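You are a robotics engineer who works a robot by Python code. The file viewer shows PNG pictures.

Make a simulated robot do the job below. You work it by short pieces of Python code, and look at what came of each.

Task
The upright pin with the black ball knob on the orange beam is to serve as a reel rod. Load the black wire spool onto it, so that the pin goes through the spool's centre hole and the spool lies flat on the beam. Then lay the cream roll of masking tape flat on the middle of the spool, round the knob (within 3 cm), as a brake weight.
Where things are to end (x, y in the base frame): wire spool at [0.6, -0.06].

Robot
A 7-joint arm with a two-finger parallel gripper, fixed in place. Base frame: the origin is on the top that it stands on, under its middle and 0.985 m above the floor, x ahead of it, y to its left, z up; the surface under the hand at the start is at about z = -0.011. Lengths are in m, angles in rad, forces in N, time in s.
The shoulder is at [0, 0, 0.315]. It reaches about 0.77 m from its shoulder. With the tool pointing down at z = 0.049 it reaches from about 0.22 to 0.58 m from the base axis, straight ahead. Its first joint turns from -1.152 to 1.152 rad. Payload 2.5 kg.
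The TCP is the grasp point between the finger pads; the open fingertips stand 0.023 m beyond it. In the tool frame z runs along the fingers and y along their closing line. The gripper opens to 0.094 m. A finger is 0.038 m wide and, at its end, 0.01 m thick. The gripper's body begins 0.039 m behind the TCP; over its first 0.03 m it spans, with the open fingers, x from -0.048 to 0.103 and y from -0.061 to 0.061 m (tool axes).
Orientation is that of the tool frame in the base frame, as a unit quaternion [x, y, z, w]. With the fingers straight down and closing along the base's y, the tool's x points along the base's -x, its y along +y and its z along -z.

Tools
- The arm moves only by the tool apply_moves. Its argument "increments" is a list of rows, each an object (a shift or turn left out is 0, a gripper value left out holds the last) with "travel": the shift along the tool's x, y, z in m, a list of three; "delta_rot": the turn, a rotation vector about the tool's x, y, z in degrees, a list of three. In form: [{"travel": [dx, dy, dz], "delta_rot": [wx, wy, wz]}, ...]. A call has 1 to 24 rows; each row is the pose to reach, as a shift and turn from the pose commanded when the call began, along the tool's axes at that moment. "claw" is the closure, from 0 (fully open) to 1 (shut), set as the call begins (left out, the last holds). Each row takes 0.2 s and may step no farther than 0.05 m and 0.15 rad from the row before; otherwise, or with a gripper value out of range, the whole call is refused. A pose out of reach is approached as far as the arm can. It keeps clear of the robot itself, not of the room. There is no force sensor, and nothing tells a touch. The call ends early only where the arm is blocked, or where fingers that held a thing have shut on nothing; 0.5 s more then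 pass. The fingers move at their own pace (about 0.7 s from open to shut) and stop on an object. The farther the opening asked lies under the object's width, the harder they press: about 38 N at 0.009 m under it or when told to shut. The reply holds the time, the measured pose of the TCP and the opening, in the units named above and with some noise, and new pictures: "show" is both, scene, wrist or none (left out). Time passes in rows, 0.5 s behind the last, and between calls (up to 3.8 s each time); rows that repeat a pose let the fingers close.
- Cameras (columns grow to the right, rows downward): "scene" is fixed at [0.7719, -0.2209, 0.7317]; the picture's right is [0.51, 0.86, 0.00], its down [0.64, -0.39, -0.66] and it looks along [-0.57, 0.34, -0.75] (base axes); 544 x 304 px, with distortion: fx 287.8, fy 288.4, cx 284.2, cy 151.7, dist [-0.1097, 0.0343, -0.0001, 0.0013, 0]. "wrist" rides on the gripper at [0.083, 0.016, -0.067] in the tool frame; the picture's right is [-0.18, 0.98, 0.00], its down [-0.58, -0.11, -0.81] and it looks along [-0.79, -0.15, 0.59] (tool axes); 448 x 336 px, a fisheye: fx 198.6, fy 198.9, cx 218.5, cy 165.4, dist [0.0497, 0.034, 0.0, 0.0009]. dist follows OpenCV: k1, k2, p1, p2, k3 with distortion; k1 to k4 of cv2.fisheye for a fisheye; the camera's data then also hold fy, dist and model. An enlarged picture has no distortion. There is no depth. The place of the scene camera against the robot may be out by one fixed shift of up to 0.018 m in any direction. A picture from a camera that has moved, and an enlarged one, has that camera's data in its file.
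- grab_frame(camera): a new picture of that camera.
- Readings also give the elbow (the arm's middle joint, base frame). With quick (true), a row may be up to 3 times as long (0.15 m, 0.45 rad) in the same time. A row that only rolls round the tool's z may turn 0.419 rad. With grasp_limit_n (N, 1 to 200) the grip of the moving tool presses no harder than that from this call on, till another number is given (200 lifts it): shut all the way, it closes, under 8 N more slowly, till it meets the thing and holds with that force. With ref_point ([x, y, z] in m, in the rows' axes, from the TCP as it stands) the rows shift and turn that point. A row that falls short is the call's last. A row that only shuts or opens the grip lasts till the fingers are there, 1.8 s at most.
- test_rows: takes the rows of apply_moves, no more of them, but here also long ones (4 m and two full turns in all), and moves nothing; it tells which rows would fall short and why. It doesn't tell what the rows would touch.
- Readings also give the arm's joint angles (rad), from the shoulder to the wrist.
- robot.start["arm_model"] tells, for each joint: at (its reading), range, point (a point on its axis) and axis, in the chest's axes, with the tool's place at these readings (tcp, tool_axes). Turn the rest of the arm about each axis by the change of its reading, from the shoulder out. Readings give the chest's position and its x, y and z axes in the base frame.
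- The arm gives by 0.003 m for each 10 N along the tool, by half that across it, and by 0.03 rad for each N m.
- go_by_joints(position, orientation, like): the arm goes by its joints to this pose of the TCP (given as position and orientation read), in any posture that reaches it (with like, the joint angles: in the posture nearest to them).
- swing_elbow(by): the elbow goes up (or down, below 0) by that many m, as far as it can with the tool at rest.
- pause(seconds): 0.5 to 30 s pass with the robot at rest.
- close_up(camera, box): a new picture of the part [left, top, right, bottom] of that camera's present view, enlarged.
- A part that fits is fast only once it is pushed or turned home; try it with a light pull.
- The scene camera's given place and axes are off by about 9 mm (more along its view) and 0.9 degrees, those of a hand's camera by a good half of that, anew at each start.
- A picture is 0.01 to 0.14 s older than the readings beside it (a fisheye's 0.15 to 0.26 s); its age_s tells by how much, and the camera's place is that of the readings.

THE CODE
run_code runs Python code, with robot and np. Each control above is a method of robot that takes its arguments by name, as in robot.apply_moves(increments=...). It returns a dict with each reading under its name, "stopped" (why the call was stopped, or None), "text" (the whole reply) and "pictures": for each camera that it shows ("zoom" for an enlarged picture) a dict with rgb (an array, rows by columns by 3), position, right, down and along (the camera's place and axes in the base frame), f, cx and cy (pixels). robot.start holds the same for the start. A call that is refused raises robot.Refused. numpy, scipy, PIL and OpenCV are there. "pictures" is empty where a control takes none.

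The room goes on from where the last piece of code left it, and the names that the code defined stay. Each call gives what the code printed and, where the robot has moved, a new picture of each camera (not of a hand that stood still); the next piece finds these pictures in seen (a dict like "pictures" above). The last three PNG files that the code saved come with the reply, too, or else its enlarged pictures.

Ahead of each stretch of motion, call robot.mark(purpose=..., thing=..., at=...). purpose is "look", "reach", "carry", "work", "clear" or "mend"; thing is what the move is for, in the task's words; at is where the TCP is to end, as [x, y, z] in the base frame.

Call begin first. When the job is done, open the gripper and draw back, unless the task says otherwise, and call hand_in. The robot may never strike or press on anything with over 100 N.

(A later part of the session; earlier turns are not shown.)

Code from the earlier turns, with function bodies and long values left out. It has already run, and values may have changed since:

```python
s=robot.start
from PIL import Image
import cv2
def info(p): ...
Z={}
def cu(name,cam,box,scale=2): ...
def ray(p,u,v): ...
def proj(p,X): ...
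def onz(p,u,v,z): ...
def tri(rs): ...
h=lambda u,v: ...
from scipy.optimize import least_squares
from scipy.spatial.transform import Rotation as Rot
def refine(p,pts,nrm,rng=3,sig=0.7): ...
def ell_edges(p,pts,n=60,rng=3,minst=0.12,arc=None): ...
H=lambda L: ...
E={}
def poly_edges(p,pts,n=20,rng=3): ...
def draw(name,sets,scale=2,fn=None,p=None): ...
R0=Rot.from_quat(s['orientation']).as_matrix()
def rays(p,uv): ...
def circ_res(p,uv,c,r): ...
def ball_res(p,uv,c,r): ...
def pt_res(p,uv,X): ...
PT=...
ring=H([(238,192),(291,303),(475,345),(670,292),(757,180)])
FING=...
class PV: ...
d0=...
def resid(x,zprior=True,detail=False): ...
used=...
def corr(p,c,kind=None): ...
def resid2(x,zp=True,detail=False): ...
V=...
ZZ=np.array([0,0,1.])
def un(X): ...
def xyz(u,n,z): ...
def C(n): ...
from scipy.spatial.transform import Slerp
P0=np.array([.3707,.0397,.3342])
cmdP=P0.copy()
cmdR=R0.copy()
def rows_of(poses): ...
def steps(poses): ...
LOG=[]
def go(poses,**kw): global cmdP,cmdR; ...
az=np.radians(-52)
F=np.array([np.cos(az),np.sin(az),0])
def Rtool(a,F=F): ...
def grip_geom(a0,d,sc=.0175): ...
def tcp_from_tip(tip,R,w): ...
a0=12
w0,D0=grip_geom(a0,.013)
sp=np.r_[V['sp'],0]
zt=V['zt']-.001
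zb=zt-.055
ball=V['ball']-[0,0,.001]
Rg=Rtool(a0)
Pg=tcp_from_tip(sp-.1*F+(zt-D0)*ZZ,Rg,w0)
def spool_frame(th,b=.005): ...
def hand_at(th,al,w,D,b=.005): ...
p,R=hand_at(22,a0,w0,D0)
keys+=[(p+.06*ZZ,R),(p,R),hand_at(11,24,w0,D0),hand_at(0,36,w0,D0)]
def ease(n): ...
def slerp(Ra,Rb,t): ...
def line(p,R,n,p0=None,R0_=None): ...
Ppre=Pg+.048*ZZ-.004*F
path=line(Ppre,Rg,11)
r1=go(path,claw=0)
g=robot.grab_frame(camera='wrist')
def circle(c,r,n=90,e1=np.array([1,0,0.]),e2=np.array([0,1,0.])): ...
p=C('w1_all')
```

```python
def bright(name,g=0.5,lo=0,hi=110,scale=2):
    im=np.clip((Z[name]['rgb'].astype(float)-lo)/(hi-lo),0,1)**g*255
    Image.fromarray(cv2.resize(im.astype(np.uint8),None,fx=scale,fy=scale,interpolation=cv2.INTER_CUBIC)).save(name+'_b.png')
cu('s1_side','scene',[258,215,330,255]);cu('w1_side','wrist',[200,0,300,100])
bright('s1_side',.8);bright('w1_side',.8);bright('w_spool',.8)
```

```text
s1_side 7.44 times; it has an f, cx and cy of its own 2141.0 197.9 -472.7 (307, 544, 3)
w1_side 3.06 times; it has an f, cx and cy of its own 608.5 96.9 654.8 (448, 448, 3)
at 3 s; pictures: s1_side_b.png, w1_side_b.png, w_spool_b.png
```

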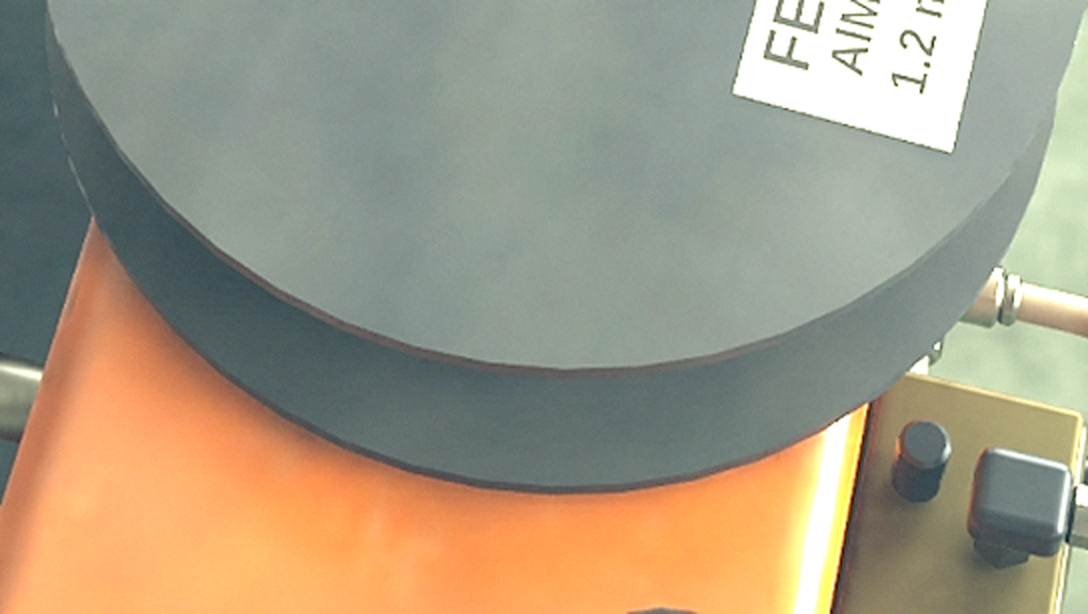

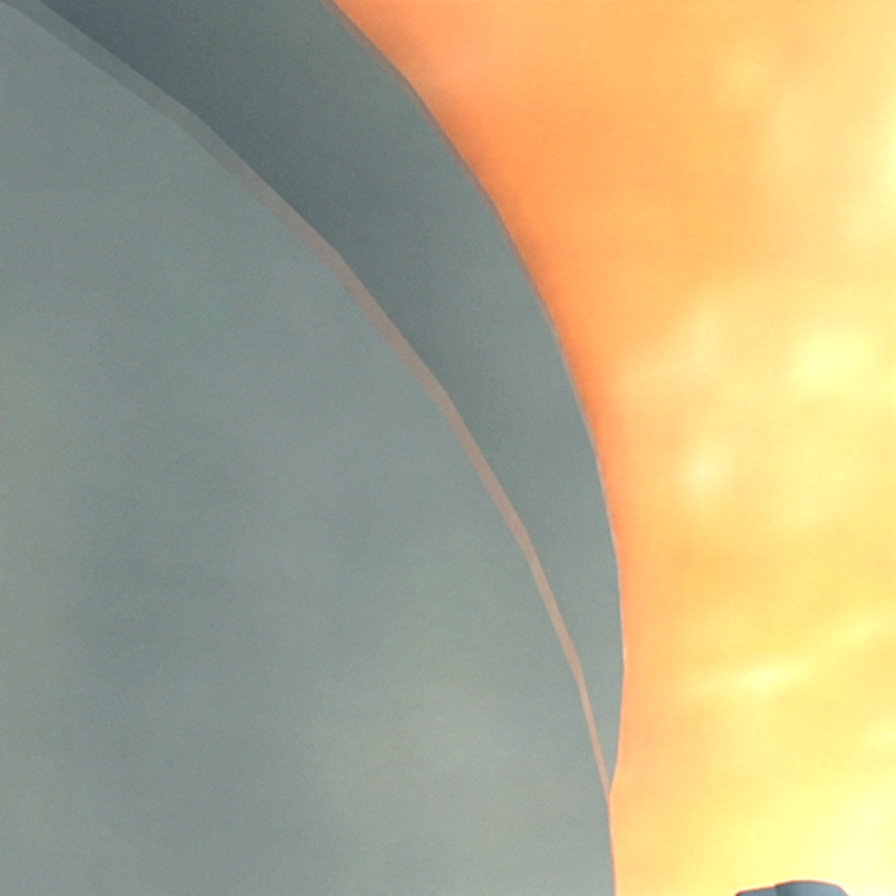

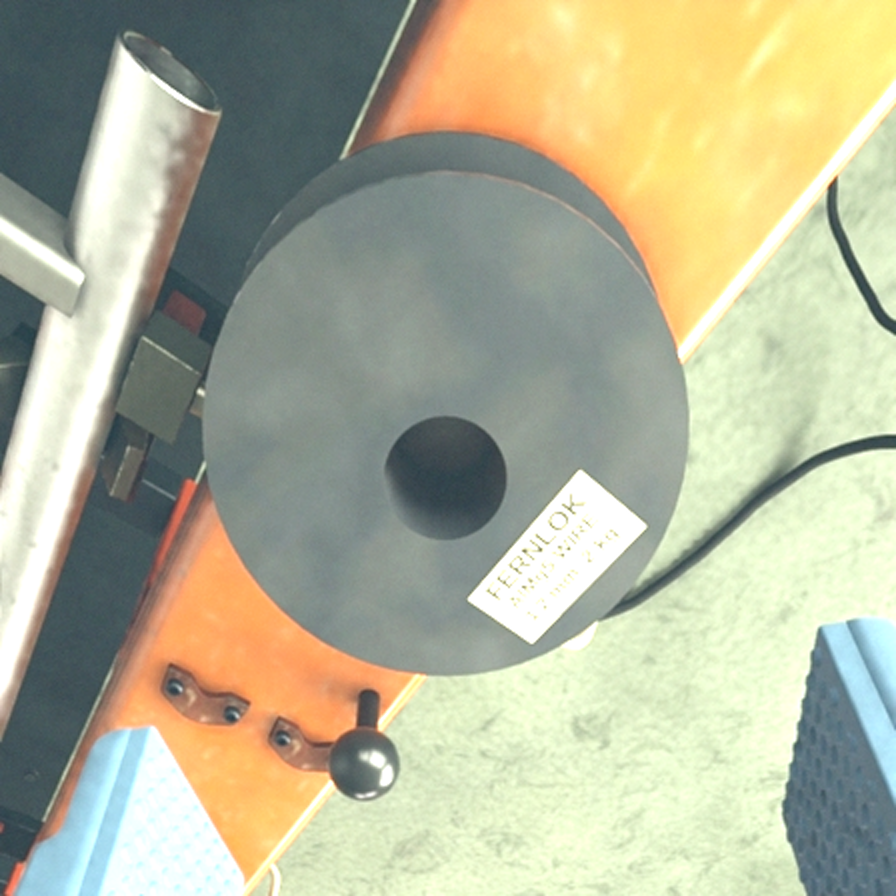

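```python
E['w1_hole']=('w1_top',poly_edges(Z['w1_top'],H([(180,596),(230,583),(290,598),(345,636),(382,685),(389,730),(365,763),(325,773),(280,765)]),30))
E['w1_top']=('w1_all',poly_edges(Z['w1_all'],H([(640,290),(636,375),(612,450),(560,512),(480,557),(400,572),(320,569),(270,560)]),30,rng=2))
E['w1b_top']=('w1_pin',poly_edges(Z['w1_pin'],H([(424,15),(465,105),(520,195),(590,290),(660,362),(730,425)]),16))
E['w1c_top']=('w1_pin',poly_edges(Z['w1_pin'],H([(800,477),(840,505),(880,530)]),5))
E['w1_bot']=('w1_top',poly_edges(Z['w1_top'],H([(530,42),(575,75),(630,137),(680,208),(720,288),(748,375),(760,460)]),20))
E['w1_ball']=('w1_pin',ell_edges(Z['w1_pin'],H([(690,477),(601,552),(782,552),(690,627),(628,498),(755,605),(628,605)]),30,arc=lambda P:~((P[:,0]>355)&(P[:,1]<258))))
# the near arc of the first wrist view mixes both edges of the flange: drop it
uv=E['w_top'][1];E['w_top']=('w_spool',uv[uv[:,1]>150])
uv=E['s_top'][1];E['s_top']=('s_spool',uv[uv[:,1]<180])
PT['b0']+= [('w1_pin',h(319,142))];PT['b1']+=[('w1_pin',h(469,268))];PT['b2']+=[('w1_pin',h(581,364))]
PT['l1']+=[('w1_all',h(412,467))];PT['l2']+=[('w1_all',h(444,549))]
used+=['w1_top','w1_all','w1_pin','s1_f']
P1=np.array(r1['position'])
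# tool orientation from camera axes (more digits than the quaternion)
def camR(p): return np.stack([p['right'],p['down'],p['along']],1)
Rtc=R0.T@camR(Z['w_spool']);ptc=R0.T@(Z['w_spool']['position']-np.array(s['position']))
print(ptc)
def tool_of(p):
    R=camR(p)@np.linalg.inv(Rtc);u_,_,v_=np.linalg.svd(R);R=u_@v_
    return p['position']-R@ptc,R
print(tool_of(Z['w1_all'])[0],P1,cmdP,np.degrees(Rot.from_matrix(cmdR.T@tool_of(Z['w1_all'])[1]).as_rotvec()))
am=s['arm_model']
def fk(q):
    R=np.eye(3);t=np.zeros(3)
    for qi,a,pt,ax in zip(q,am['at'],am['point'],am['axis']):
        Ri=Rot.from_rotvec((qi-a)*np.array(ax)/np.linalg.norm(ax)).as_matrix();pt=np.array(pt)
        t=t+R@(pt-Ri@pt);R=R@Ri
    return R@np.array(am['tcp'])+t+[0,0,.315],R@np.array(am['tool_axes']).T
print(fk(r1['joint angles'])[0])
d0['o0']=np.zeros(6);d0['o1']=np.zeros(6);d0['pp']=np.zeros(2);pv=PV(d0)
def shift(p,o,c):
    q=dict(p);R=Rot.from_rotvec(o[3:]).as_matrix();q['position']=R@(p['position']-c)+c+o[:3]
    for k in('right','down','along'):q[k]=R@p[k]
    return q
Pr0=np.array(s['position']);Pr1,Rr1=tool_of(Z['w1_all'])
def resid3(x,zprior=True,detail=False):
    v=pv.u(x);C0={n:corr(Z[n],np.r_[v['cs'],v['fs']] if n[0]=='s' else np.r_[v['cw'],v['fw']]) for n in used}
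    C={n:(p if n[0]=='s' else shift(p,v['o1'],Pr1) if n[1]=='1' else shift(p,v['o0'],Pr0)) for n,p in C0.items()}
    R={};sa=0.0007
    for k,(n,uv) in E.items():
        t=k.split('_')[1];sg=sa*2*(1 if n[0]=='s' else 1.5 if n[1]!='1' else 2.5)
        if k[0]=='t':
            c=np.r_[v['tp'],v['zb'] if t=='bot' else v['tz']];R[k]=circ_res(C[n],uv,c,v['tr'] if t=='in' else v['tR'])/sg
        elif t=='ball': R[k]=ball_res(C[n],uv,v['ball'],v['rb'])/sg
        else:
            c=np.r_[v['sp'],v['zb'] if t=='bot' else v['zt']];R[k]=circ_res(C[n],uv,c,v['r'] if t=='hole' else v['R'])/sg
    for k,ob in PT.items():
        sg=0.003 if k in('yel','blu','nw','blk1','blk2') else 0.0012
        R['p'+k]=np.concatenate([pt_res(C[n],uv,v['p_'+k]) for n,uv in ob])/sg
        if k[0]=='l': R['z'+k]=[(v['p_'+k][2]-v['zt']-.0003)/.0005]
    R['ring']=np.concatenate([pt_res(C['s_ring'],uv,np.array([v['rg'][1]*np.cos(v['rg'][2]+i*np.pi/4),v['rg'][1]*np.sin(v['rg'][2]+i*np.pi/4),v['rg'][0]])) for i,uv in enumerate(ring)])/.0007
    R['fing']=np.concatenate([pt_res(C0[n],uv,Pr0+R0@(v['fg']*[a,b,1])+(v['o0'][:3] if n[0]=='s' else 0))/(0.004 if n[0]=='w' else .0012) for n,uv,(a,b) in FING])
    R['f1']=pt_res(C['s1_f'],h(492,475),Pr1+v['o1'][:3]+Rr1@[0,-.056,.022])/.0012
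    R['fg']=(v['fg']-[.019,.047,.023])/.0007
    R['cs']=v['cs']/[.009,.009,.015,.01,.01,.01];R['cw']=v['cw']/[.004,.004,.007,.006,.006,.006]
    R['f']=[v['fs']/.01,v['fw']/.01];R['pp']=v['pp']
    for k in('o0','o1'):R[k]=v[k]/[.001,.001,.001,.003,.003,.003]
    if zprior: R['zb']=[(v['zb']+.011)/.002]
    if detail: return R
    return np.concatenate([np.ravel(r) for r in R.values()])
for zp in (False,True):
    sol=least_squares(resid3,pv.x0,args=(zp,),loss='soft_l1',f_scale=2,x_scale=0.01)
    V=pv.u(sol.x);SD=pv.u(np.sqrt(np.diag(np.linalg.inv(sol.jac.T@sol.jac))))
    print(zp,sol.cost)
    for k in V:
        if k[:2]!='p_' or k[2]=='b':print(' ',k,np.round(V[k],4),np.round(SD[k],4))
D=resid3(sol.x,True,True)
print({k:round(float(np.sqrt(np.mean(np.square(r)))),2) for k,r in D.items()})
```

```text
[ 0.0822  0.0145 -0.0677]
[0.4106 0.0692 0.0913] [0.4107 0.0707 0.0917] [0.4114 0.0703 0.0934] [0.063  0.202  0.2149]
[0.4114 0.0705 0.0919]
False 28.597749494091637
  cs [ 0.0036 -0.0054 -0.0253 -0.0106  0.0055 -0.0025] [0.0025 0.0029 0.0078 0.0039 0.003  0.0027]
  cw [-0.0057  0.0003 -0.0163  0.0004 -0.0052 -0.0031] [0.0005 0.0007 0.0013 0.0025 0.0031 0.0026]
  sp [0.4518 0.0165] [0.001  0.0009]
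  zt 0.0493 0.0014
  zb -0.0051 0.0018
  R 0.0994 0.0006
  r 0.0257 0.0002
  ball [ 0.5992 -0.0573  0.0522] [0.0015 0.0014 0.0015]
  rb 0.0205 0.0002
  tp [0.1767 0.2953] [0.0019 0.0025]
  tz 0.0196 0.0018
  tR 0.0559 0.0005
  tr 0.0377 0.0004
  rg [ 0.2008  0.0563 -2.056 ] [0.0027 0.0004 0.009 ]
  fg [0.0187 0.0478 0.0226] [0.0003 0.0004 0.0007]
  p_b1 [ 0.5885 -0.1402  0.005 ] [0.0016 0.0017 0.0017]
  p_b2 [ 0.6124 -0.1166  0.0052] [0.0017 0.0017 0.0017]
  p_b0 [ 0.563  -0.1657  0.0053] [0.0015 0.0018 0.0017]
  p_blu [ 0.7581  0.7395 -0.3807] [0.0065 0.0112 0.012 ]
  p_blk1 [ 0.4252 -0.0974 -0.0414] [0.0019 0.0019 0.0041]
  p_blk2 [ 0.4524 -0.1243 -0.0406] [0.0019 0.0021 0.004 ]
  fs -0.0016 0.0086
  fw 0.0012 0.0041
  o0 [-0.0002 -0.0006 -0.001  -0.0021  0.0007 -0.0013] [0.0008 0.0007 0.0011 0.0024 0.0025 0.0023]
  o1 [0.0001 0.0004 0.0009 0.0005 0.0005 0.0012] [0.0008 0.0008 0.001  0.0023 0.0024 0.0023]
  pp [0. 0.] [1. 1.]
True 30.81587457070911
  cs [ 0.003  -0.0059 -0.0273 -0.012   0.0065 -0.0018] [0.0025 0.003  0.0078 0.0039 0.0029 0.0027]
  cw [-0.0056  0.0002 -0.0163  0.0008 -0.0057 -0.0027] [0.0005 0.0007 0.0013 0.0025 0.0032 0.0026]
  sp [0.4522 0.0164] [0.001  0.0009]
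  zt 0.0479 0.0012
  zb -0.0072 0.0015
  R 0.0998 0.0005
  r 0.0258 0.0002
  ball [ 0.6    -0.0578  0.0507] [0.0014 0.0014 0.0013]
  rb 0.0206 0.0002
  tp [0.1763 0.2966] [0.0019 0.0024]
  tz 0.0175 0.0016
  tR 0.0561 0.0005
  tr 0.0378 0.0004
  rg [ 0.2006  0.0564 -2.0573] [0.0027 0.0004 0.009 ]
  fg [0.0187 0.0479 0.0228] [0.0003 0.0004 0.0007]
  p_b1 [ 0.5892 -0.141   0.0033] [0.0016 0.0017 0.0015]
  p_b2 [ 0.6132 -0.1173  0.0035] [0.0017 0.0017 0.0015]
  p_b0 [ 0.5636 -0.1665  0.0035] [0.0015 0.0018 0.0015]
  p_blu [ 0.7612  0.7436 -0.3857] [0.0064 0.0112 0.0119]
  p_blk1 [ 0.4254 -0.0979 -0.0434] [0.0019 0.0019 0.004 ]
  p_blk2 [ 0.4526 -0.125  -0.0426] [0.002  0.0021 0.0039]
  fs -0.0019 0.0087
  fw 0.001 0.0042
  o0 [-0.0001 -0.0005 -0.0009 -0.0021  0.0008 -0.0015] [0.0008 0.0007 0.001  0.0024 0.0025 0.0023]
  o1 [0.0001 0.0005 0.     0.0007 0.0007 0.0012] [0.0008 0.0008 0.0009 0.0023 0.0024 0.0023]
  pp [0. 0.] [1. 1.]
{'s_top': 0.11, 's_hole': 0.1, 'w_top': 0.57, 'w_hole': 0.18, 's_ball': 0.19, 'w_ball': 0.27, 's_bot': 0.12, 'w_bot': 0.2, 't_top': 0.23, 't_in': 0.23, 't_bot': 0.09, 'w1_hole': 0.07, 'w1_top': 0.52, 'w1b_top': 0.11, 'w1c_top': 0.12, 'w1_bot': 0.21, 'w1_ball': 0.41, 'pb1': 0.2, 'pb2': 0.24, 'pb0': 0.25, 'pc1': 0.0, 'pl1': 0.49, 'zl1': 0.86, 'pl2': 0.24, 'zl2': 0.28, 'pl3': 0.1, 'zl3': 0.11, 'pl4': 0.31, 'zl4': 0.34, 'pnoz': 0.11, 'pyel': 0.03, 'pblu': 0.16, 'pnw': 0.01, 'pblk1': 0.15, 'pblk2': 0.13, 'ring': 0.21, 'fing': 0.26, 'f1': 1.22, 'fg': 0.77, 'cs': 0.98, 'cw': 1.19, 'f': 0.15, 'pp': 0.0, 'o0': 0.57, 'o1': 0.29, 'zb': 1.88}
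at 3 s; pictures: none, as the robot has not moved
```

```python
CS=np.r_[V['cs'],V['fs']];CW=np.r_[V['cw'],V['fw']]
off=cmdP-(Pr1+V['o1'][:3]);print(off)
sp=np.r_[V['sp'],0];zt=.0472;zb=zt-.055
Pg=tcp_from_tip(sp-.1*F+(zt-D0)*ZZ,Rg,w0)-.0012*Rg[:,1]+off
robot.mark(purpose='reach',thing='black wire spool',at=[float(x) for x in Pg])
r2=go(line(Pg,Rg,6))
cu('w2_all','wrist',[110,60,340,230]);cu('s2_f','scene',[276,182,320,222])
```

```text
[0.0007 0.0006 0.002 ]
t: 4.2
position: [0.4165, 0.0645, 0.051]
orientation: [-0.322, 0.941, -0.1, 0.035]
grip_width: 0.0939
joint angles: [-0.284, 0.911, -0.065, 1.794, -0.394, 0.379, -0.051]
elbow: [0.2431, 0.0705, 0.4765]
joints allow a turn about the tool's z of: [4.189, -3.491]
chest position: [0.001, 0.0002, 0.3157]
chest axes: [[1.0, 0.0, 0.0], [0.0, 1.0, 0.0], [0.0, 0.0, 1.0]]
stopped None err mm [ 1.1609 -0.5841  1.1198] rot err deg(tool) [ 0.1611 -0.0383  0.2232]
w2_all 1.62 times; it has an f, cx and cy of its own 322.1 208.6 267.2 (448, 448, 3)
s2_f 7.60 times; it has an f, cx and cy of its own 2186.8 166.6 -230.3 (307, 544, 3)
at 4 s; pictures: scene, wrist, w2_all.png, s2_f.png
```

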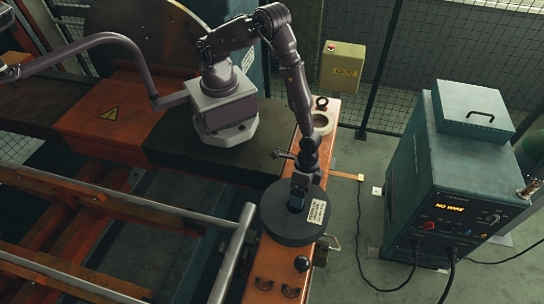

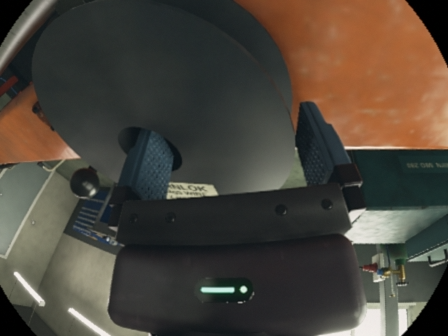

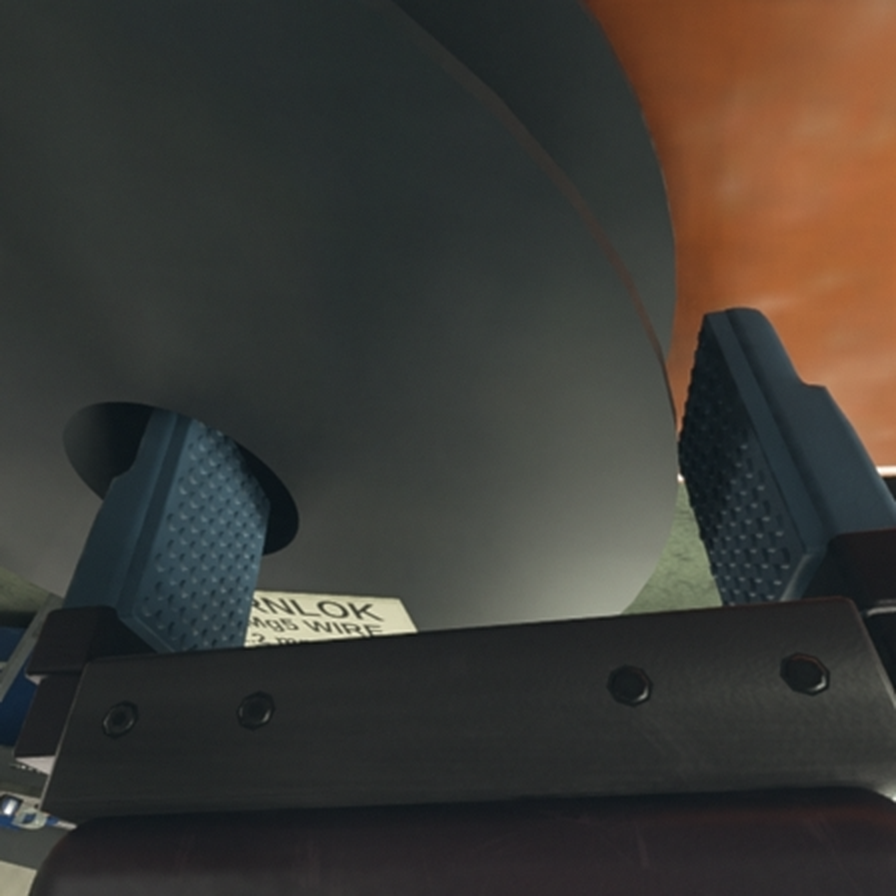

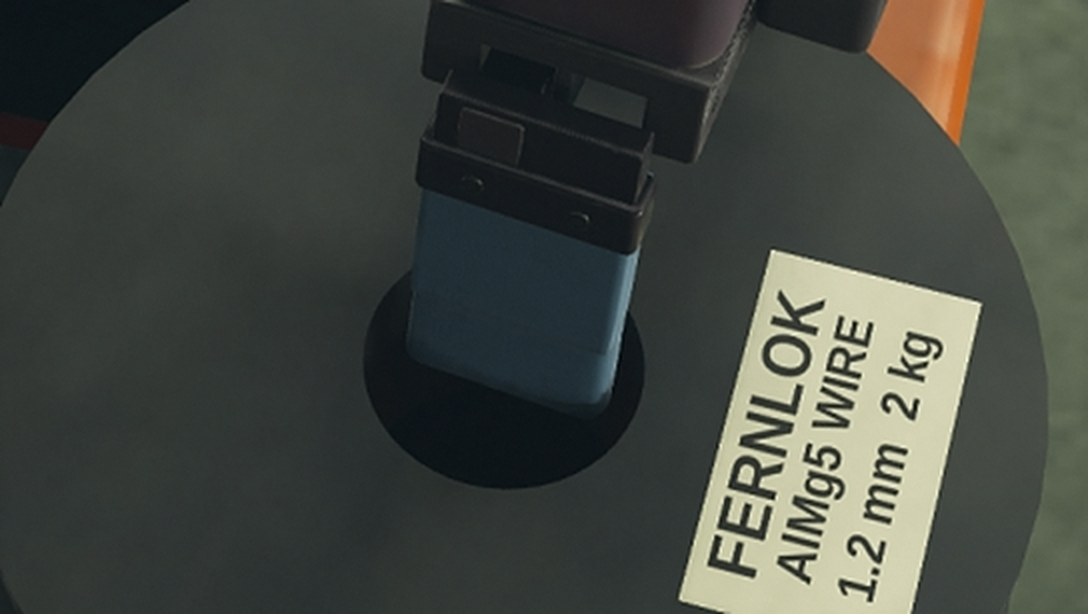

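```python
def tcam(p):
    q=dict(p);q['position']=ptc.copy();q['right'],q['down'],q['along']=Rtc.T
    return corr(q,CW)
def rays_any(p,uv):
    if 'dist' not in p: return rays(p,uv)
    return np.array([ray(p,*q)[1] for q in uv])
def hand_mask(p,uv,w,m=.0025):
    d=rays_any(p,uv);o=p['position'];hit=np.zeros(len(d),bool)
    boxes=[([-.019,w/2,-.05],[.019,w/2+.0145,.023]),([-.019,-w/2-.0145,-.05],[.019,-w/2,.023]),([-.03,-.062,-.12],[.03,.062,-.036])]
    for lo,hi in boxes:
        t1=(np.array(lo)-m-o)/d;t2=(np.array(hi)+m-o)/d
        hit|=np.minimum(t1,t2).max(1)<np.maximum(t1,t2).min(1)
    return hit
def basis(ax):
    ax=ax/np.linalg.norm(ax);e1=np.cross([0,1,0.],ax);e1/=np.linalg.norm(e1);return e1,np.cross(ax,e1),ax
def fit_spool(ps,c,ax,w=None,rngs=(8,4,2,2),maskf=None,name=None,minst=.15):
    # c: centre of the top face, ax: up axis, in the frame of the cameras ps
    c=np.array(c,float);ax=np.array(ax,float)
    for rng in rngs:
        e1,e2,ax=basis(ax);obs=[]
        t=np.linspace(0,2*np.pi,180,endpoint=False);rad=np.cos(t)[:,None]*e1+np.sin(t)[:,None]*e2;tan=-np.sin(t)[:,None]*e1+np.cos(t)[:,None]*e2
        for p in ps:
            o=p['position']
            for r_,dz,kind in((.0258,0,'h'),(.0998,0,'t'),(.0998,-.055,'b')):
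                X=c+dz*ax+r_*rad;facing=np.sum((o-X)*rad,1)
                ok=((X-o)@p['along']>.01)
                if kind=='t': ok&=facing<0
                if kind=='b': ok&=facing>.003
                if kind=='h': ok&=np.arange(180)%2==0
                if not ok.any(): continue
                X=X[ok];uv=proj(p,X);tv=proj(p,X+1e-4*tan[ok])-uv;nn=np.stack([-tv[:,1],tv[:,0]],1);nn/=np.linalg.norm(nn,axis=1)[:,None]
                k=(uv[:,0]>0)&(uv[:,1]>0)&(uv[:,0]<p['rgb'].shape[1])&(uv[:,1]<p['rgb'].shape[0])
                if not k.any(): continue
                uv,nn=uv[k],nn[k]
                k=~(maskf(p,uv) if maskf else hand_mask(p,uv,w))
                e,st=refine(p,uv[k],nn[k],rng)
                if len(e) and (st>minst).any(): e=e[st>minst];obs.append((p,e,rays_any(p,e),r_,dz))
        def rs(x):
            a=ax+x[3]*e1+x[4]*e2;a/=np.linalg.norm(a);out=[]
            for p,e,d,r_,dz in obs:
                cc=c+x[:3]+dz*a;o=p['position'];tt=((cc-o)@a)/(d@a);X=o+d*tt[:,None]-cc
                rr=np.linalg.norm(X,axis=1);rd=X/rr[:,None];nrm=np.cross(np.cross(a,rd),d);nrm/=np.linalg.norm(nrm,axis=1)[:,None]
                out.append((rr-r_)*np.abs(np.sum(rd*nrm,1))/tt*p['f'])
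            return np.concatenate(out)
        so=least_squares(rs,np.zeros(5),loss='cauchy',f_scale=max(.7,rng/3),x_scale=.01)
        c=c+so.x[:3];ax=ax+so.x[3]*e1+so.x[4]*e2;ax/=np.linalg.norm(ax)
    print('n',len(so.fun),'med px',np.median(np.abs(so.fun)))
    if name:
        e1,e2,ax=basis(ax);p=ps[0]
        f=lambda X:proj(p,X[(X-p['position'])@p['along']>.01])
        draw(name,[f(circle(c,.0258,60,e1,e2)),f(circle(c,.0998,180,e1,e2)),f(circle(c-.055*ax,.0998,180,e1,e2))],p=p)
    return c,ax
def grip_state(c,ax,w):
    al=np.degrees(np.arctan2(-ax[1],-ax[2]));be=np.degrees(np.arcsin(ax[0]))
    es=np.array([0,1,0.])-ax[1]*ax;es/=np.linalg.norm(es)
    f=lambda X:np.round(np.array([(X-c)@es,(X-c)@np.cross(es,ax),(X-c)@ax])*1000,1)
    print('c',c,'alpha %.2f beta %.2f'%(al,be),'inner tip(s,t,z)',f(np.array([0,-w/2,.023])),'outer tip',f(np.array([0,w/2,.023])))
cu('w2_left','wrist',[25,20,150,200])
c0=Rg.T@(sp+zt*ZZ-(Pg-off));ax0=Rg.T@ZZ;grip_state(c0,ax0,.094)
c2,ax2=fit_spool([tcam(Z['w2_all']),tcam(Z['w2_left']),tcam(seen['wrist'])],c0,ax0,.094,name='w2_all');grip_state(c2,ax2,.094)
```

```text
w2_left 1.61 times; it has an f, cx and cy of its own 319.2 529.9 373.1 (448, 448, 3)
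c [-0.     -0.0595  0.0133] alpha 12.00 beta 0.00 inner tip(s,t,z) [ 10.2  -0.  -12. ] outer tip [102.2  -0.  -31.6]
n 251 med px 0.1210182264753594
c [ 0.0001 -0.0594  0.0134] alpha 12.12 beta 0.01 inner tip(s,t,z) [ 10.1   0.1 -12. ] outer tip [102.    0.1 -31.7]
at 4 s; pictures: w2_left.png, w2_all_o.png
```

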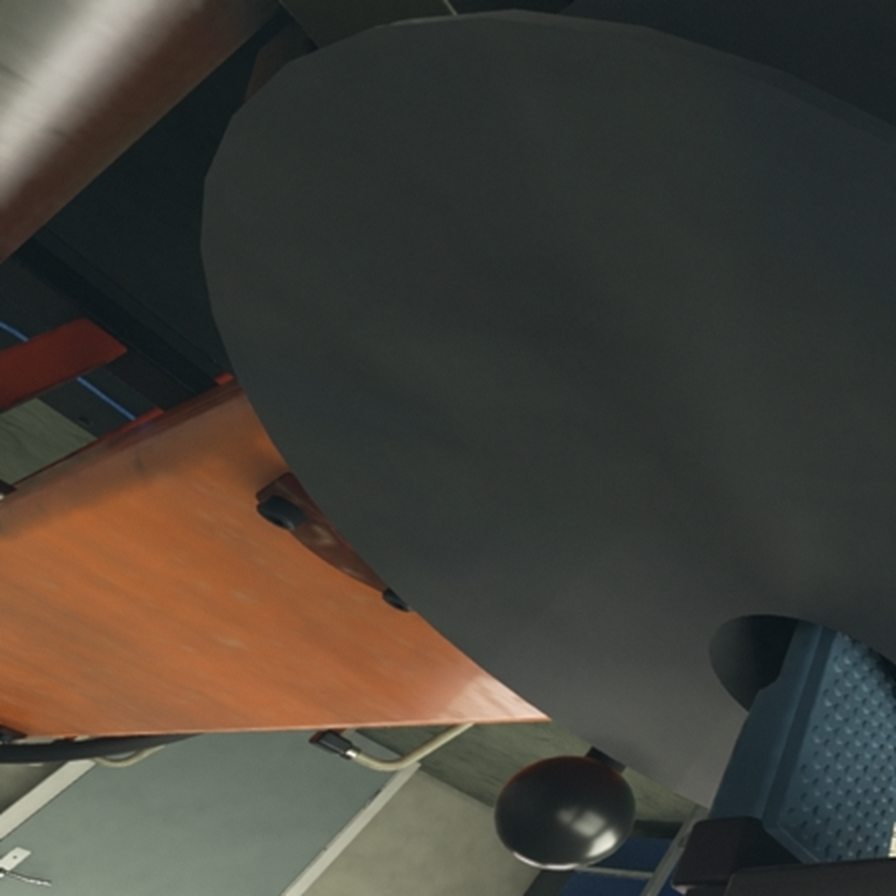

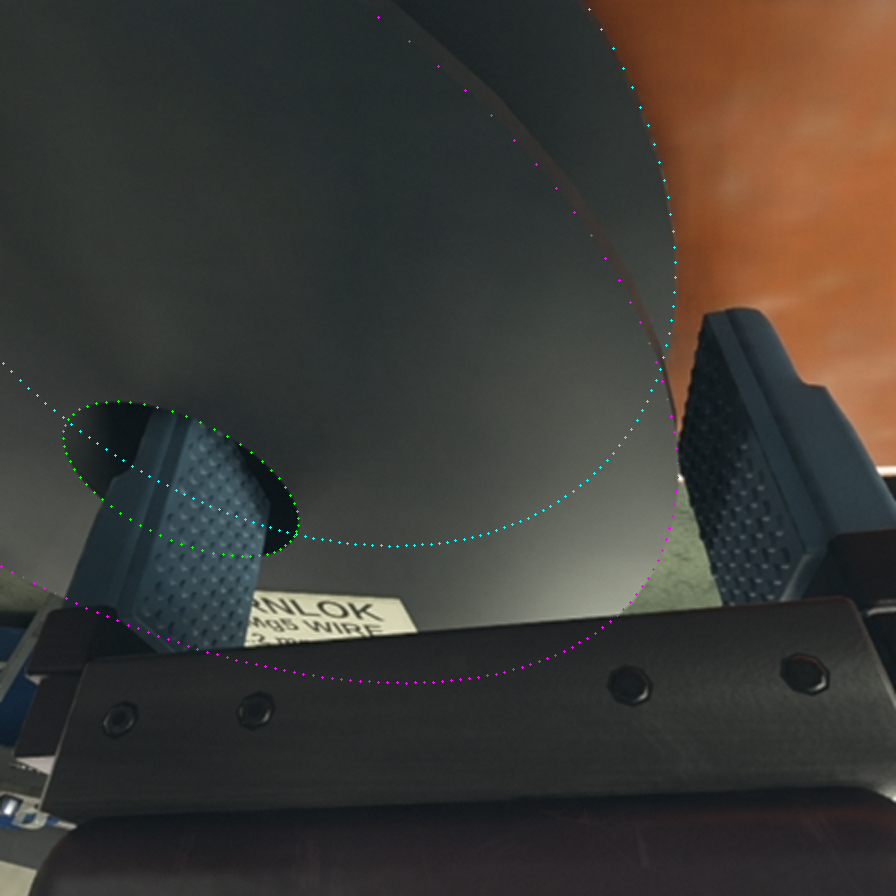

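```python
r3=go([(cmdP.copy(),cmdR.copy())],claw=1)
def look(tag,c,ax,w,rngs=(8,4,2,2)):
    cu(tag+'_all','wrist',[110,60,340,230]);cu(tag+'_left','wrist',[25,20,150,200])
    Z[tag]=robot.grab_frame(camera='wrist')['pictures']['wrist']
    c,ax=fit_spool([tcam(Z[tag+'_all']),tcam(Z[tag+'_left']),tcam(Z[tag])],c,ax,w,rngs=rngs,name=tag+'_all');grip_state(c,ax,w)
    return c,ax
c3,ax3=look('w3',c2,ax2,r3['grip_width'])
```

```text
t: 5.1
position: [0.4153, 0.0651, 0.0496]
orientation: [-0.324, 0.941, -0.094, 0.031]
grip_width: 0.0856
joint angles: [-0.269, 0.909, -0.049, 1.794, -0.391, 0.382, -0.065]
elbow: [0.2437, 0.0663, 0.4799]
joints allow a turn about the tool's z of: [4.189, -3.491]
chest position: [0.001, 0.0002, 0.3157]
chest axes: [[1.0, 0.0, 0.0], [0.0, 1.0, 0.0], [0.0, 0.0, 1.0]]
stopped None err mm [-0.0391  0.0159 -0.2802] rot err deg(tool) [-0.6416  0.1474 -0.0142]
w3_all 1.62 times; it has an f, cx and cy of its own 322.1 208.6 267.2 (448, 448, 3)
w3_left 1.61 times; it has an f, cx and cy of its own 319.2 529.9 373.1 (448, 448, 3)
n 234 med px 0.1096205635071173
c [ 0.0004 -0.061   0.0122] alpha 11.47 beta -0.06 inner tip(s,t,z) [ 15.7   0.5 -14.2] outer tip [ 99.6   0.5 -31.2]
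at 5 s; pictures: scene, wrist, w3_all.png, w3_left.png, w3_all_o.png
```

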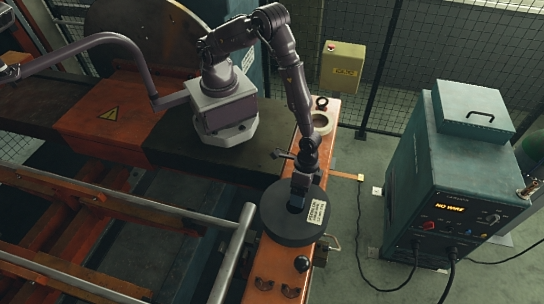

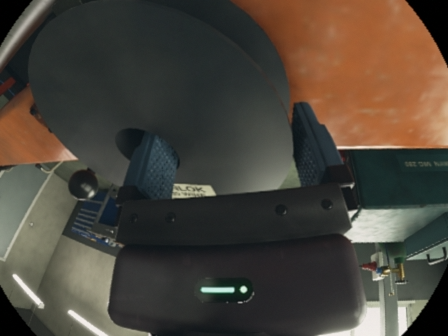

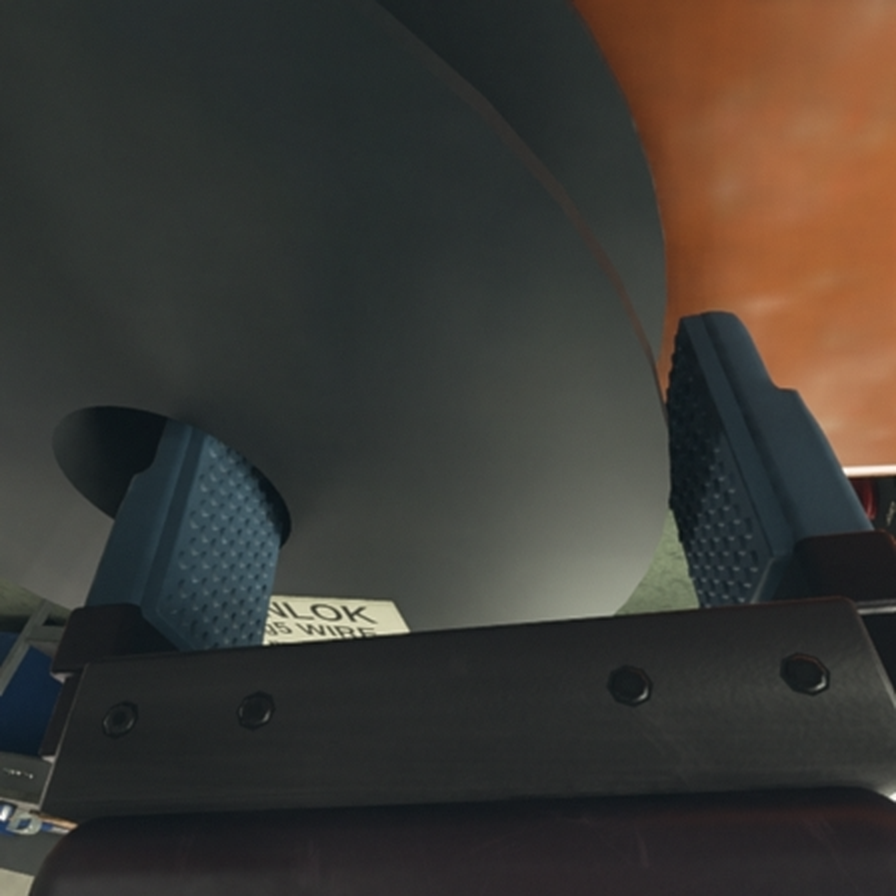

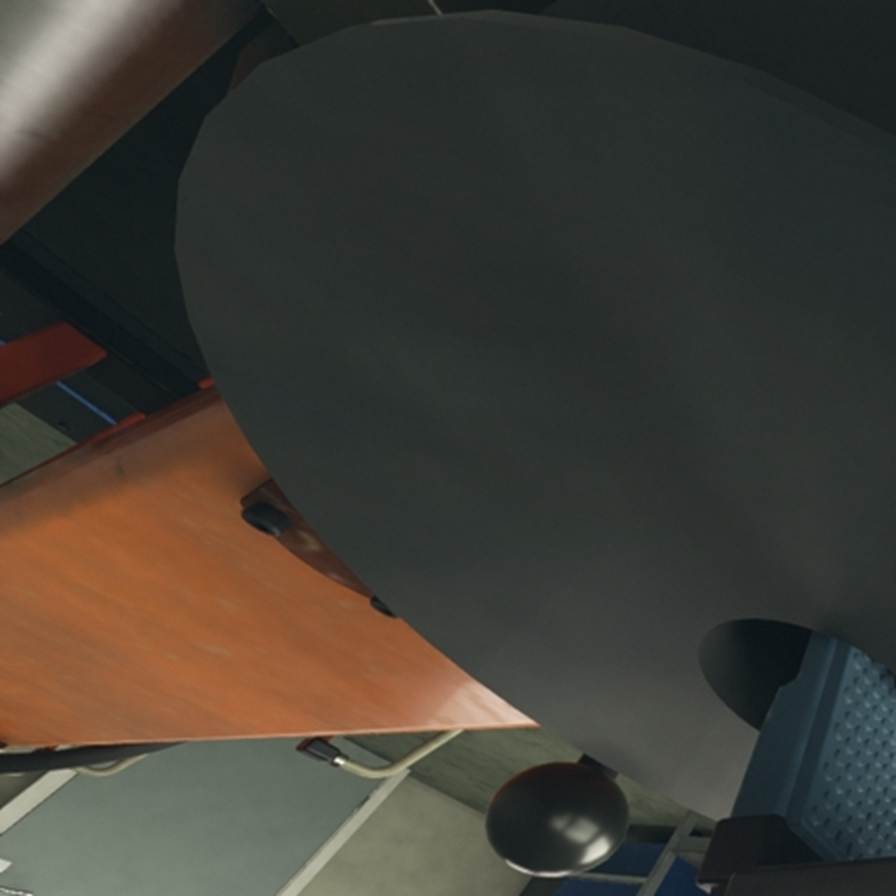

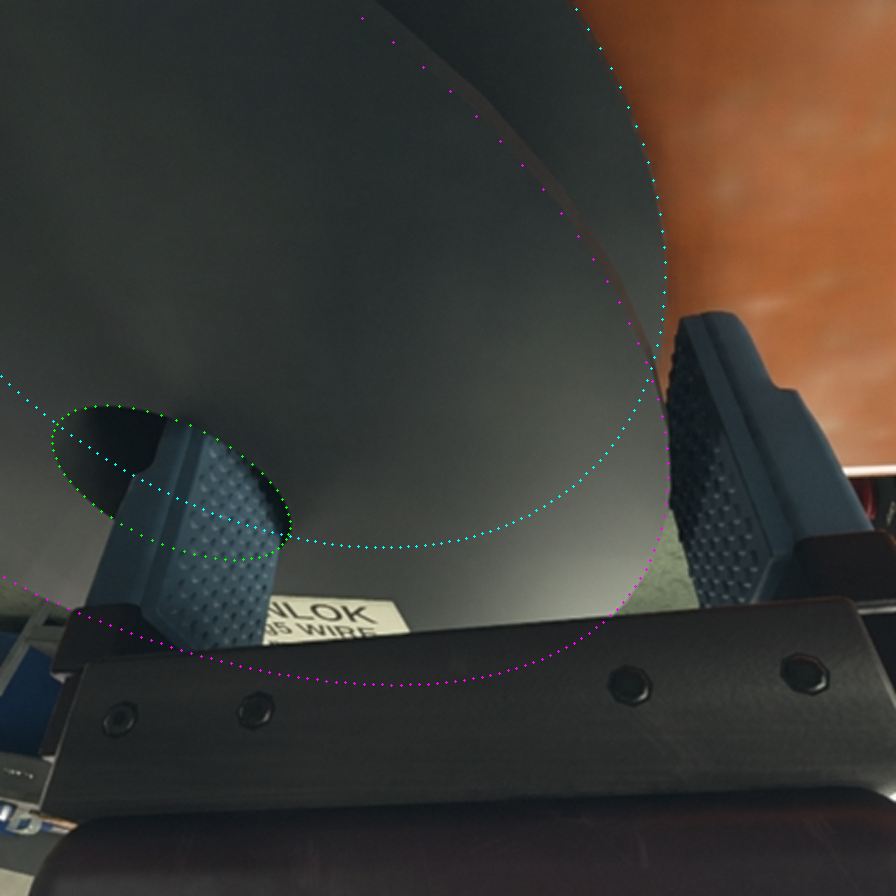

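```python
robot.mark(purpose='carry',thing='black wire spool',at=[0.556,0.0,0.061])
r4=go(line(cmdP+.022*ZZ,cmdR,4))
c4,ax4=look('w4',c3,ax3,r4['grip_width'],rngs=(14,8,4,2,2))
```

```text
t: 6.3
position: [0.4145, 0.0656, 0.071]
orientation: [-0.324, 0.941, -0.088, 0.03]
grip_width: 0.0855
joint angles: [-0.243, 0.848, -0.023, 1.817, -0.379, 0.424, -0.093]
elbow: [0.2358, 0.0573, 0.4912]
joints allow a turn about the tool's z of: [4.189, -3.491]
chest position: [0.001, 0.0002, 0.3157]
chest axes: [[1.0, 0.0, -0.0001], [0.0, 1.0, 0.0], [0.0001, 0.0, 1.0]]
stopped None err mm [-0.8391  0.5159 -0.8802] rot err deg(tool) [-1.3259  0.0326 -0.0021]
w4_all 1.62 times; it has an f, cx and cy of its own 322.1 208.6 267.2 (448, 448, 3)
w4_left 1.61 times; it has an f, cx and cy of its own 319.2 529.9 373.1 (448, 448, 3)
n 237 med px 0.12744385451398618
c [ 0.0003 -0.0611  0.0122] alpha 11.14 beta -0.08 inner tip(s,t,z) [ 15.9   0.4 -14.2] outer tip [ 99.8   0.4 -30.7]
at 6 s; pictures: scene, wrist, w4_all.png, w4_left.png, w4_all_o.png
```

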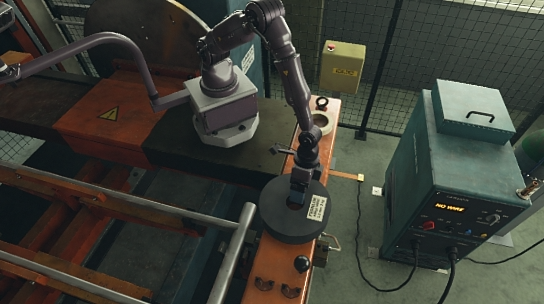

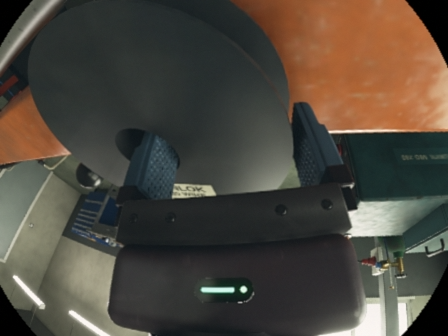

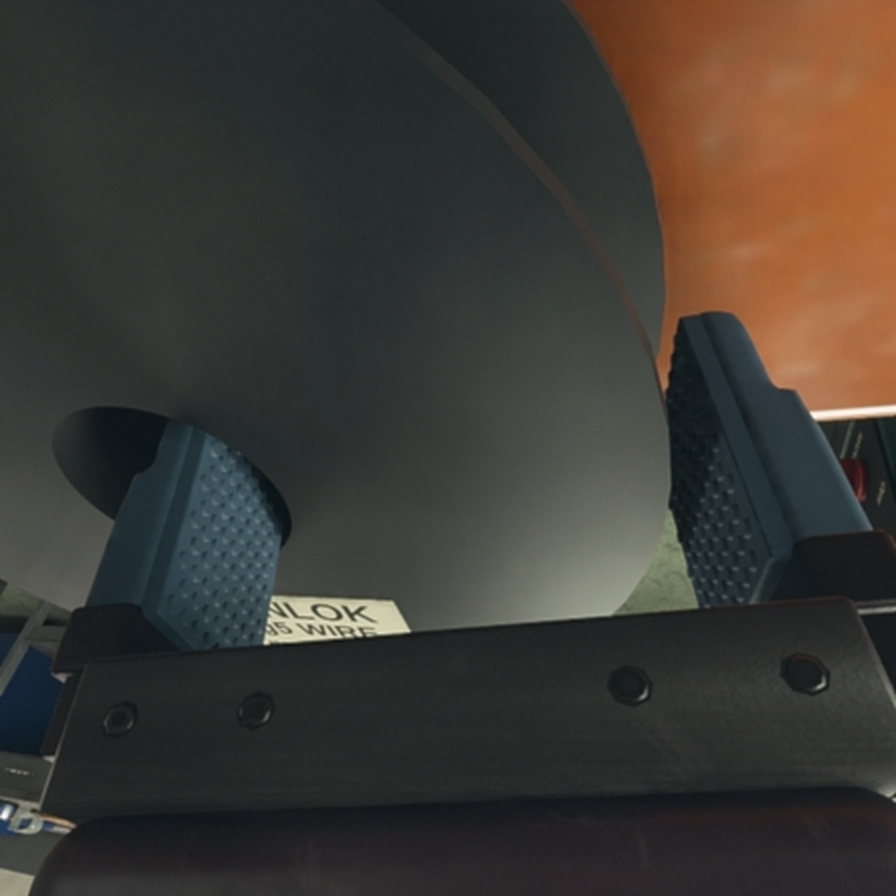

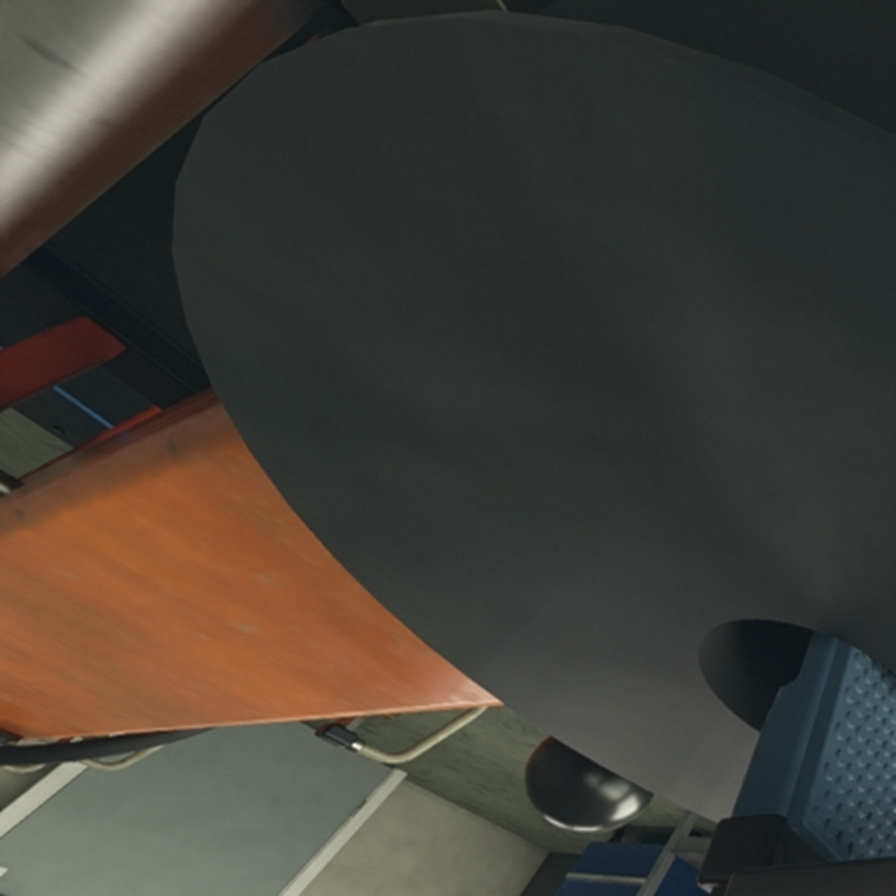

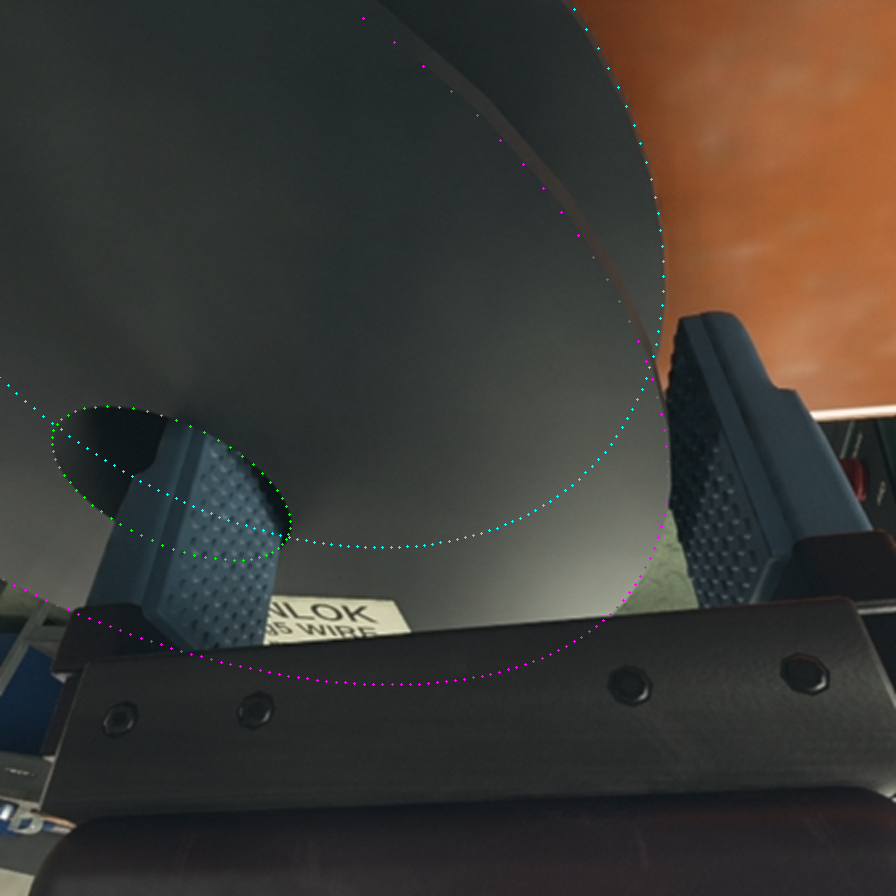

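```python
ball=V['ball']+[0,0,zt-V['zt']];rb=.0206
def axes(th):
    t=np.radians(th);return -np.cos(t)*F+np.sin(t)*ZZ,np.sin(t)*F+np.cos(t)*ZZ
def hand_for(ctop,th,c,ax):
    al=np.degrees(np.arctan2(-ax[1],-ax[2]));R=Rtool(al-th)
    return ctop-R@c,al-th
def ring_dist(ctop,th):
    es,ez=axes(th);v=ball-ctop;z=v@ez;r=np.linalg.norm(v-z*ez)
    return np.hypot(max(.0258-r,0,r-.1),max(z,0,-.055-z))-rb
offL=off+[0,0,.001];dA=1.33
aT=12-dA;th_s=11.14-aT;c_s=cmdP-offL+Rtool(aT)@c4;print(c_s,th_s)
thH=21.8;es,ez=axes(thH);c_h=ball+(.055+.026)*ez
def bez(P,t):
    P=[np.array(p) for p in P]
    while len(P)>1:P=[a+(b-a)*t for a,b in zip(P,P[1:])]
    return P[0]
ctrl=[c_s,c_s+.115*ZZ+.005*F,c_h+.03*ZZ-.04*F,c_h]
path=[]
for t in ease(14):
    ct=bez(ctrl,t);k=np.clip((t-.35)/.65,0,1);th=th_s+(thH-th_s)*k*k*(2-k)
    p,a=hand_for(ct,th,c4,ax4);path.append((p+offL,Rtool(a+dA)))
    e_,z_=axes(th)
    print(ct,round(th,1),'ball gap %.3f'%ring_dist(ct,th),'far edge z %.3f'%((ct-.1*e_-.055*z_)[2]-zb))
print(steps(path).max(0));print(robot.test_rows(increments=rows_of(path))['text'])
```

```text
[0.4527 0.0152 0.0682] 0.47000000000000064
[0.453  0.015  0.0732] 0.5 ball gap 0.044 far edge z 0.025
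[0.4544 0.014  0.0861] 0.5 ball gap 0.042 far edge z 0.038
[0.4591 0.0115 0.1032] 0.5 ball gap 0.037 far edge z 0.055
[0.4685 0.0068 0.1209] 0.5 ball gap 0.029 far edge z 0.073
[ 0.4837 -0.0007  0.1358] 0.5 ball gap 0.022 far edge z 0.088
[ 0.504  -0.0108  0.1462] 0.7 ball gap 0.020 far edge z 0.098
[ 0.5275 -0.0228  0.1511] 2.5 ball gap 0.022 far edge z 0.100
[ 0.5519 -0.0358  0.1511] 5.8 ball gap 0.020 far edge z 0.094
[ 0.5742 -0.0485  0.1475] 9.9 ball gap 0.016 far edge z 0.084
[ 0.5924 -0.0599  0.1417] 13.9 ball gap 0.013 far edge z 0.072
[ 0.6055 -0.0692  0.1355] 17.3 ball gap 0.012 far edge z 0.061
[ 0.6134 -0.076   0.1302] 19.8 ball gap 0.014 far edge z 0.052
[ 0.6174 -0.0801  0.1265] 21.3 ball gap 0.015 far edge z 0.047
[ 0.6185 -0.0815  0.1252] 21.8 ball gap 0.016 far edge z 0.045
[0.028 0.071]
every row is in reach
at 6 s; pictures: scene, wrist
```

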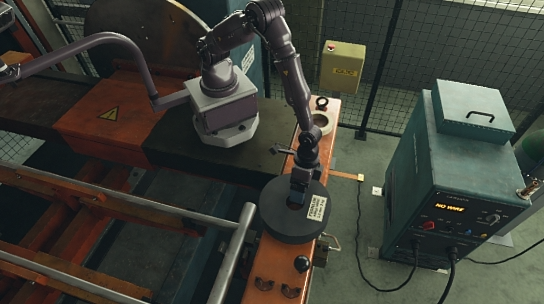

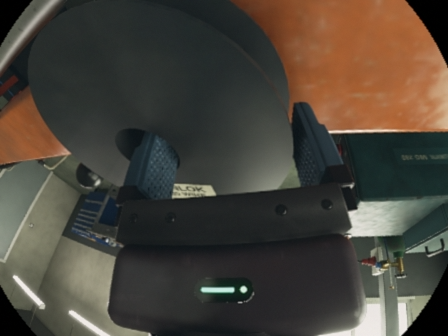

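```python
wd=lambda p,R:np.linalg.norm(p-.171*R[:,2]-[0,0,.315])
print([round(wd(*k),4) for k in path])
for th in (16,18,20,21.8):
    es,ez=axes(th)
    for lab,ct in (('hover',ball+.081*ez),('down',ball+.0346*ez-.003*es)):
        p,a=hand_for(ct,th,c4,ax4);print(th,lab,round(wd(p+offL,Rtool(a+dA)),4))
```

```text
[np.float64(0.4106), np.float64(0.4098), np.float64(0.4117), np.float64(0.4186), np.float64(0.4315), np.float64(0.45), np.float64(0.4747), np.float64(0.5035), np.float64(0.5329), np.float64(0.5593), np.float64(0.5799), np.float64(0.5937), np.float64(0.6013), np.float64(0.6037)]
16 hover 0.5854
16 down 0.5804
18 hover 0.5916
18 down 0.5854
20 hover 0.5979
20 down 0.5905
21.8 hover 0.6037
21.8 down 0.5951
at 6 s; pictures: none, as the robot has not moved
```

```python
thH=17.5;es,ez=axes(thH);c_h=ball+(.055+.025)*ez
ctrl=[c_s,c_s+.115*ZZ+.005*F,c_h+.03*ZZ-.04*F,c_h]
path=[];gaps=[]
for t in ease(14):
    ct=bez(ctrl,t);k=np.clip((t-.35)/.65,0,1);th=th_s+(thH-th_s)*k*k*(2-k)
    p,a=hand_for(ct,th,c4,ax4);path.append((p+offL,Rtool(a+dA)));gaps.append(ring_dist(ct,th))
print(min(gaps),max(wd(*k) for k in path));assert min(gaps)>.011
r5=go(path)
c5,ax5=look('w5',c4,ax4,r5['grip_width'])
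cu('s5_hole','scene',[288,246,328,286]);bright('s5_hole',.7)
cu('s5_all','scene',[262,222,356,304])
```

```text
0.011941668393873811 0.5898805024061804
t: 9.6
position: [0.5767, -0.0293, 0.1487]
orientation: [-0.326, 0.944, 0.041, -0.014]
grip_width: 0.0855
joint angles: [0.133, 1.258, 0.206, 0.625, -0.134, 1.326, -0.691]
elbow: [0.2888, -0.0331, 0.3821]
joints allow a turn about the tool's z of: [3.84, -2.443]
chest position: [0.001, 0.0002, 0.3157]
chest axes: [[1.0, 0.0, -0.0002], [0.0, 1.0, 0.0], [0.0002, 0.0, 1.0]]
stopped None err mm [-2.5204 -0.1715  0.51  ] rot err deg(tool) [ 0.0603 -0.0082 -0.1039]
w5_all 1.62 times; it has an f, cx and cy of its own 322.1 208.6 267.2 (448, 448, 3)
w5_left 1.61 times; it has an f, cx and cy of its own 319.2 529.9 373.1 (448, 448, 3)
n 247 med px 0.10571668837093535
c [ 0.0003 -0.0611  0.0122] alpha 11.18 beta -0.10 inner tip(s,t,z) [ 15.9   0.4 -14.1] outer tip [ 99.8   0.4 -30.7]
s5_hole 7.27 times; it has an f, cx and cy of its own 2091.5 95.2 -692.1 (307, 544, 3)
s5_all 3.54 times; it has an f, cx and cy of its own 1018.0 181.3 -249.9 (307, 544, 3)
at 10 s; pictures: scene, wrist, s5_hole.png, s5_hole_b.png, s5_all.png
```

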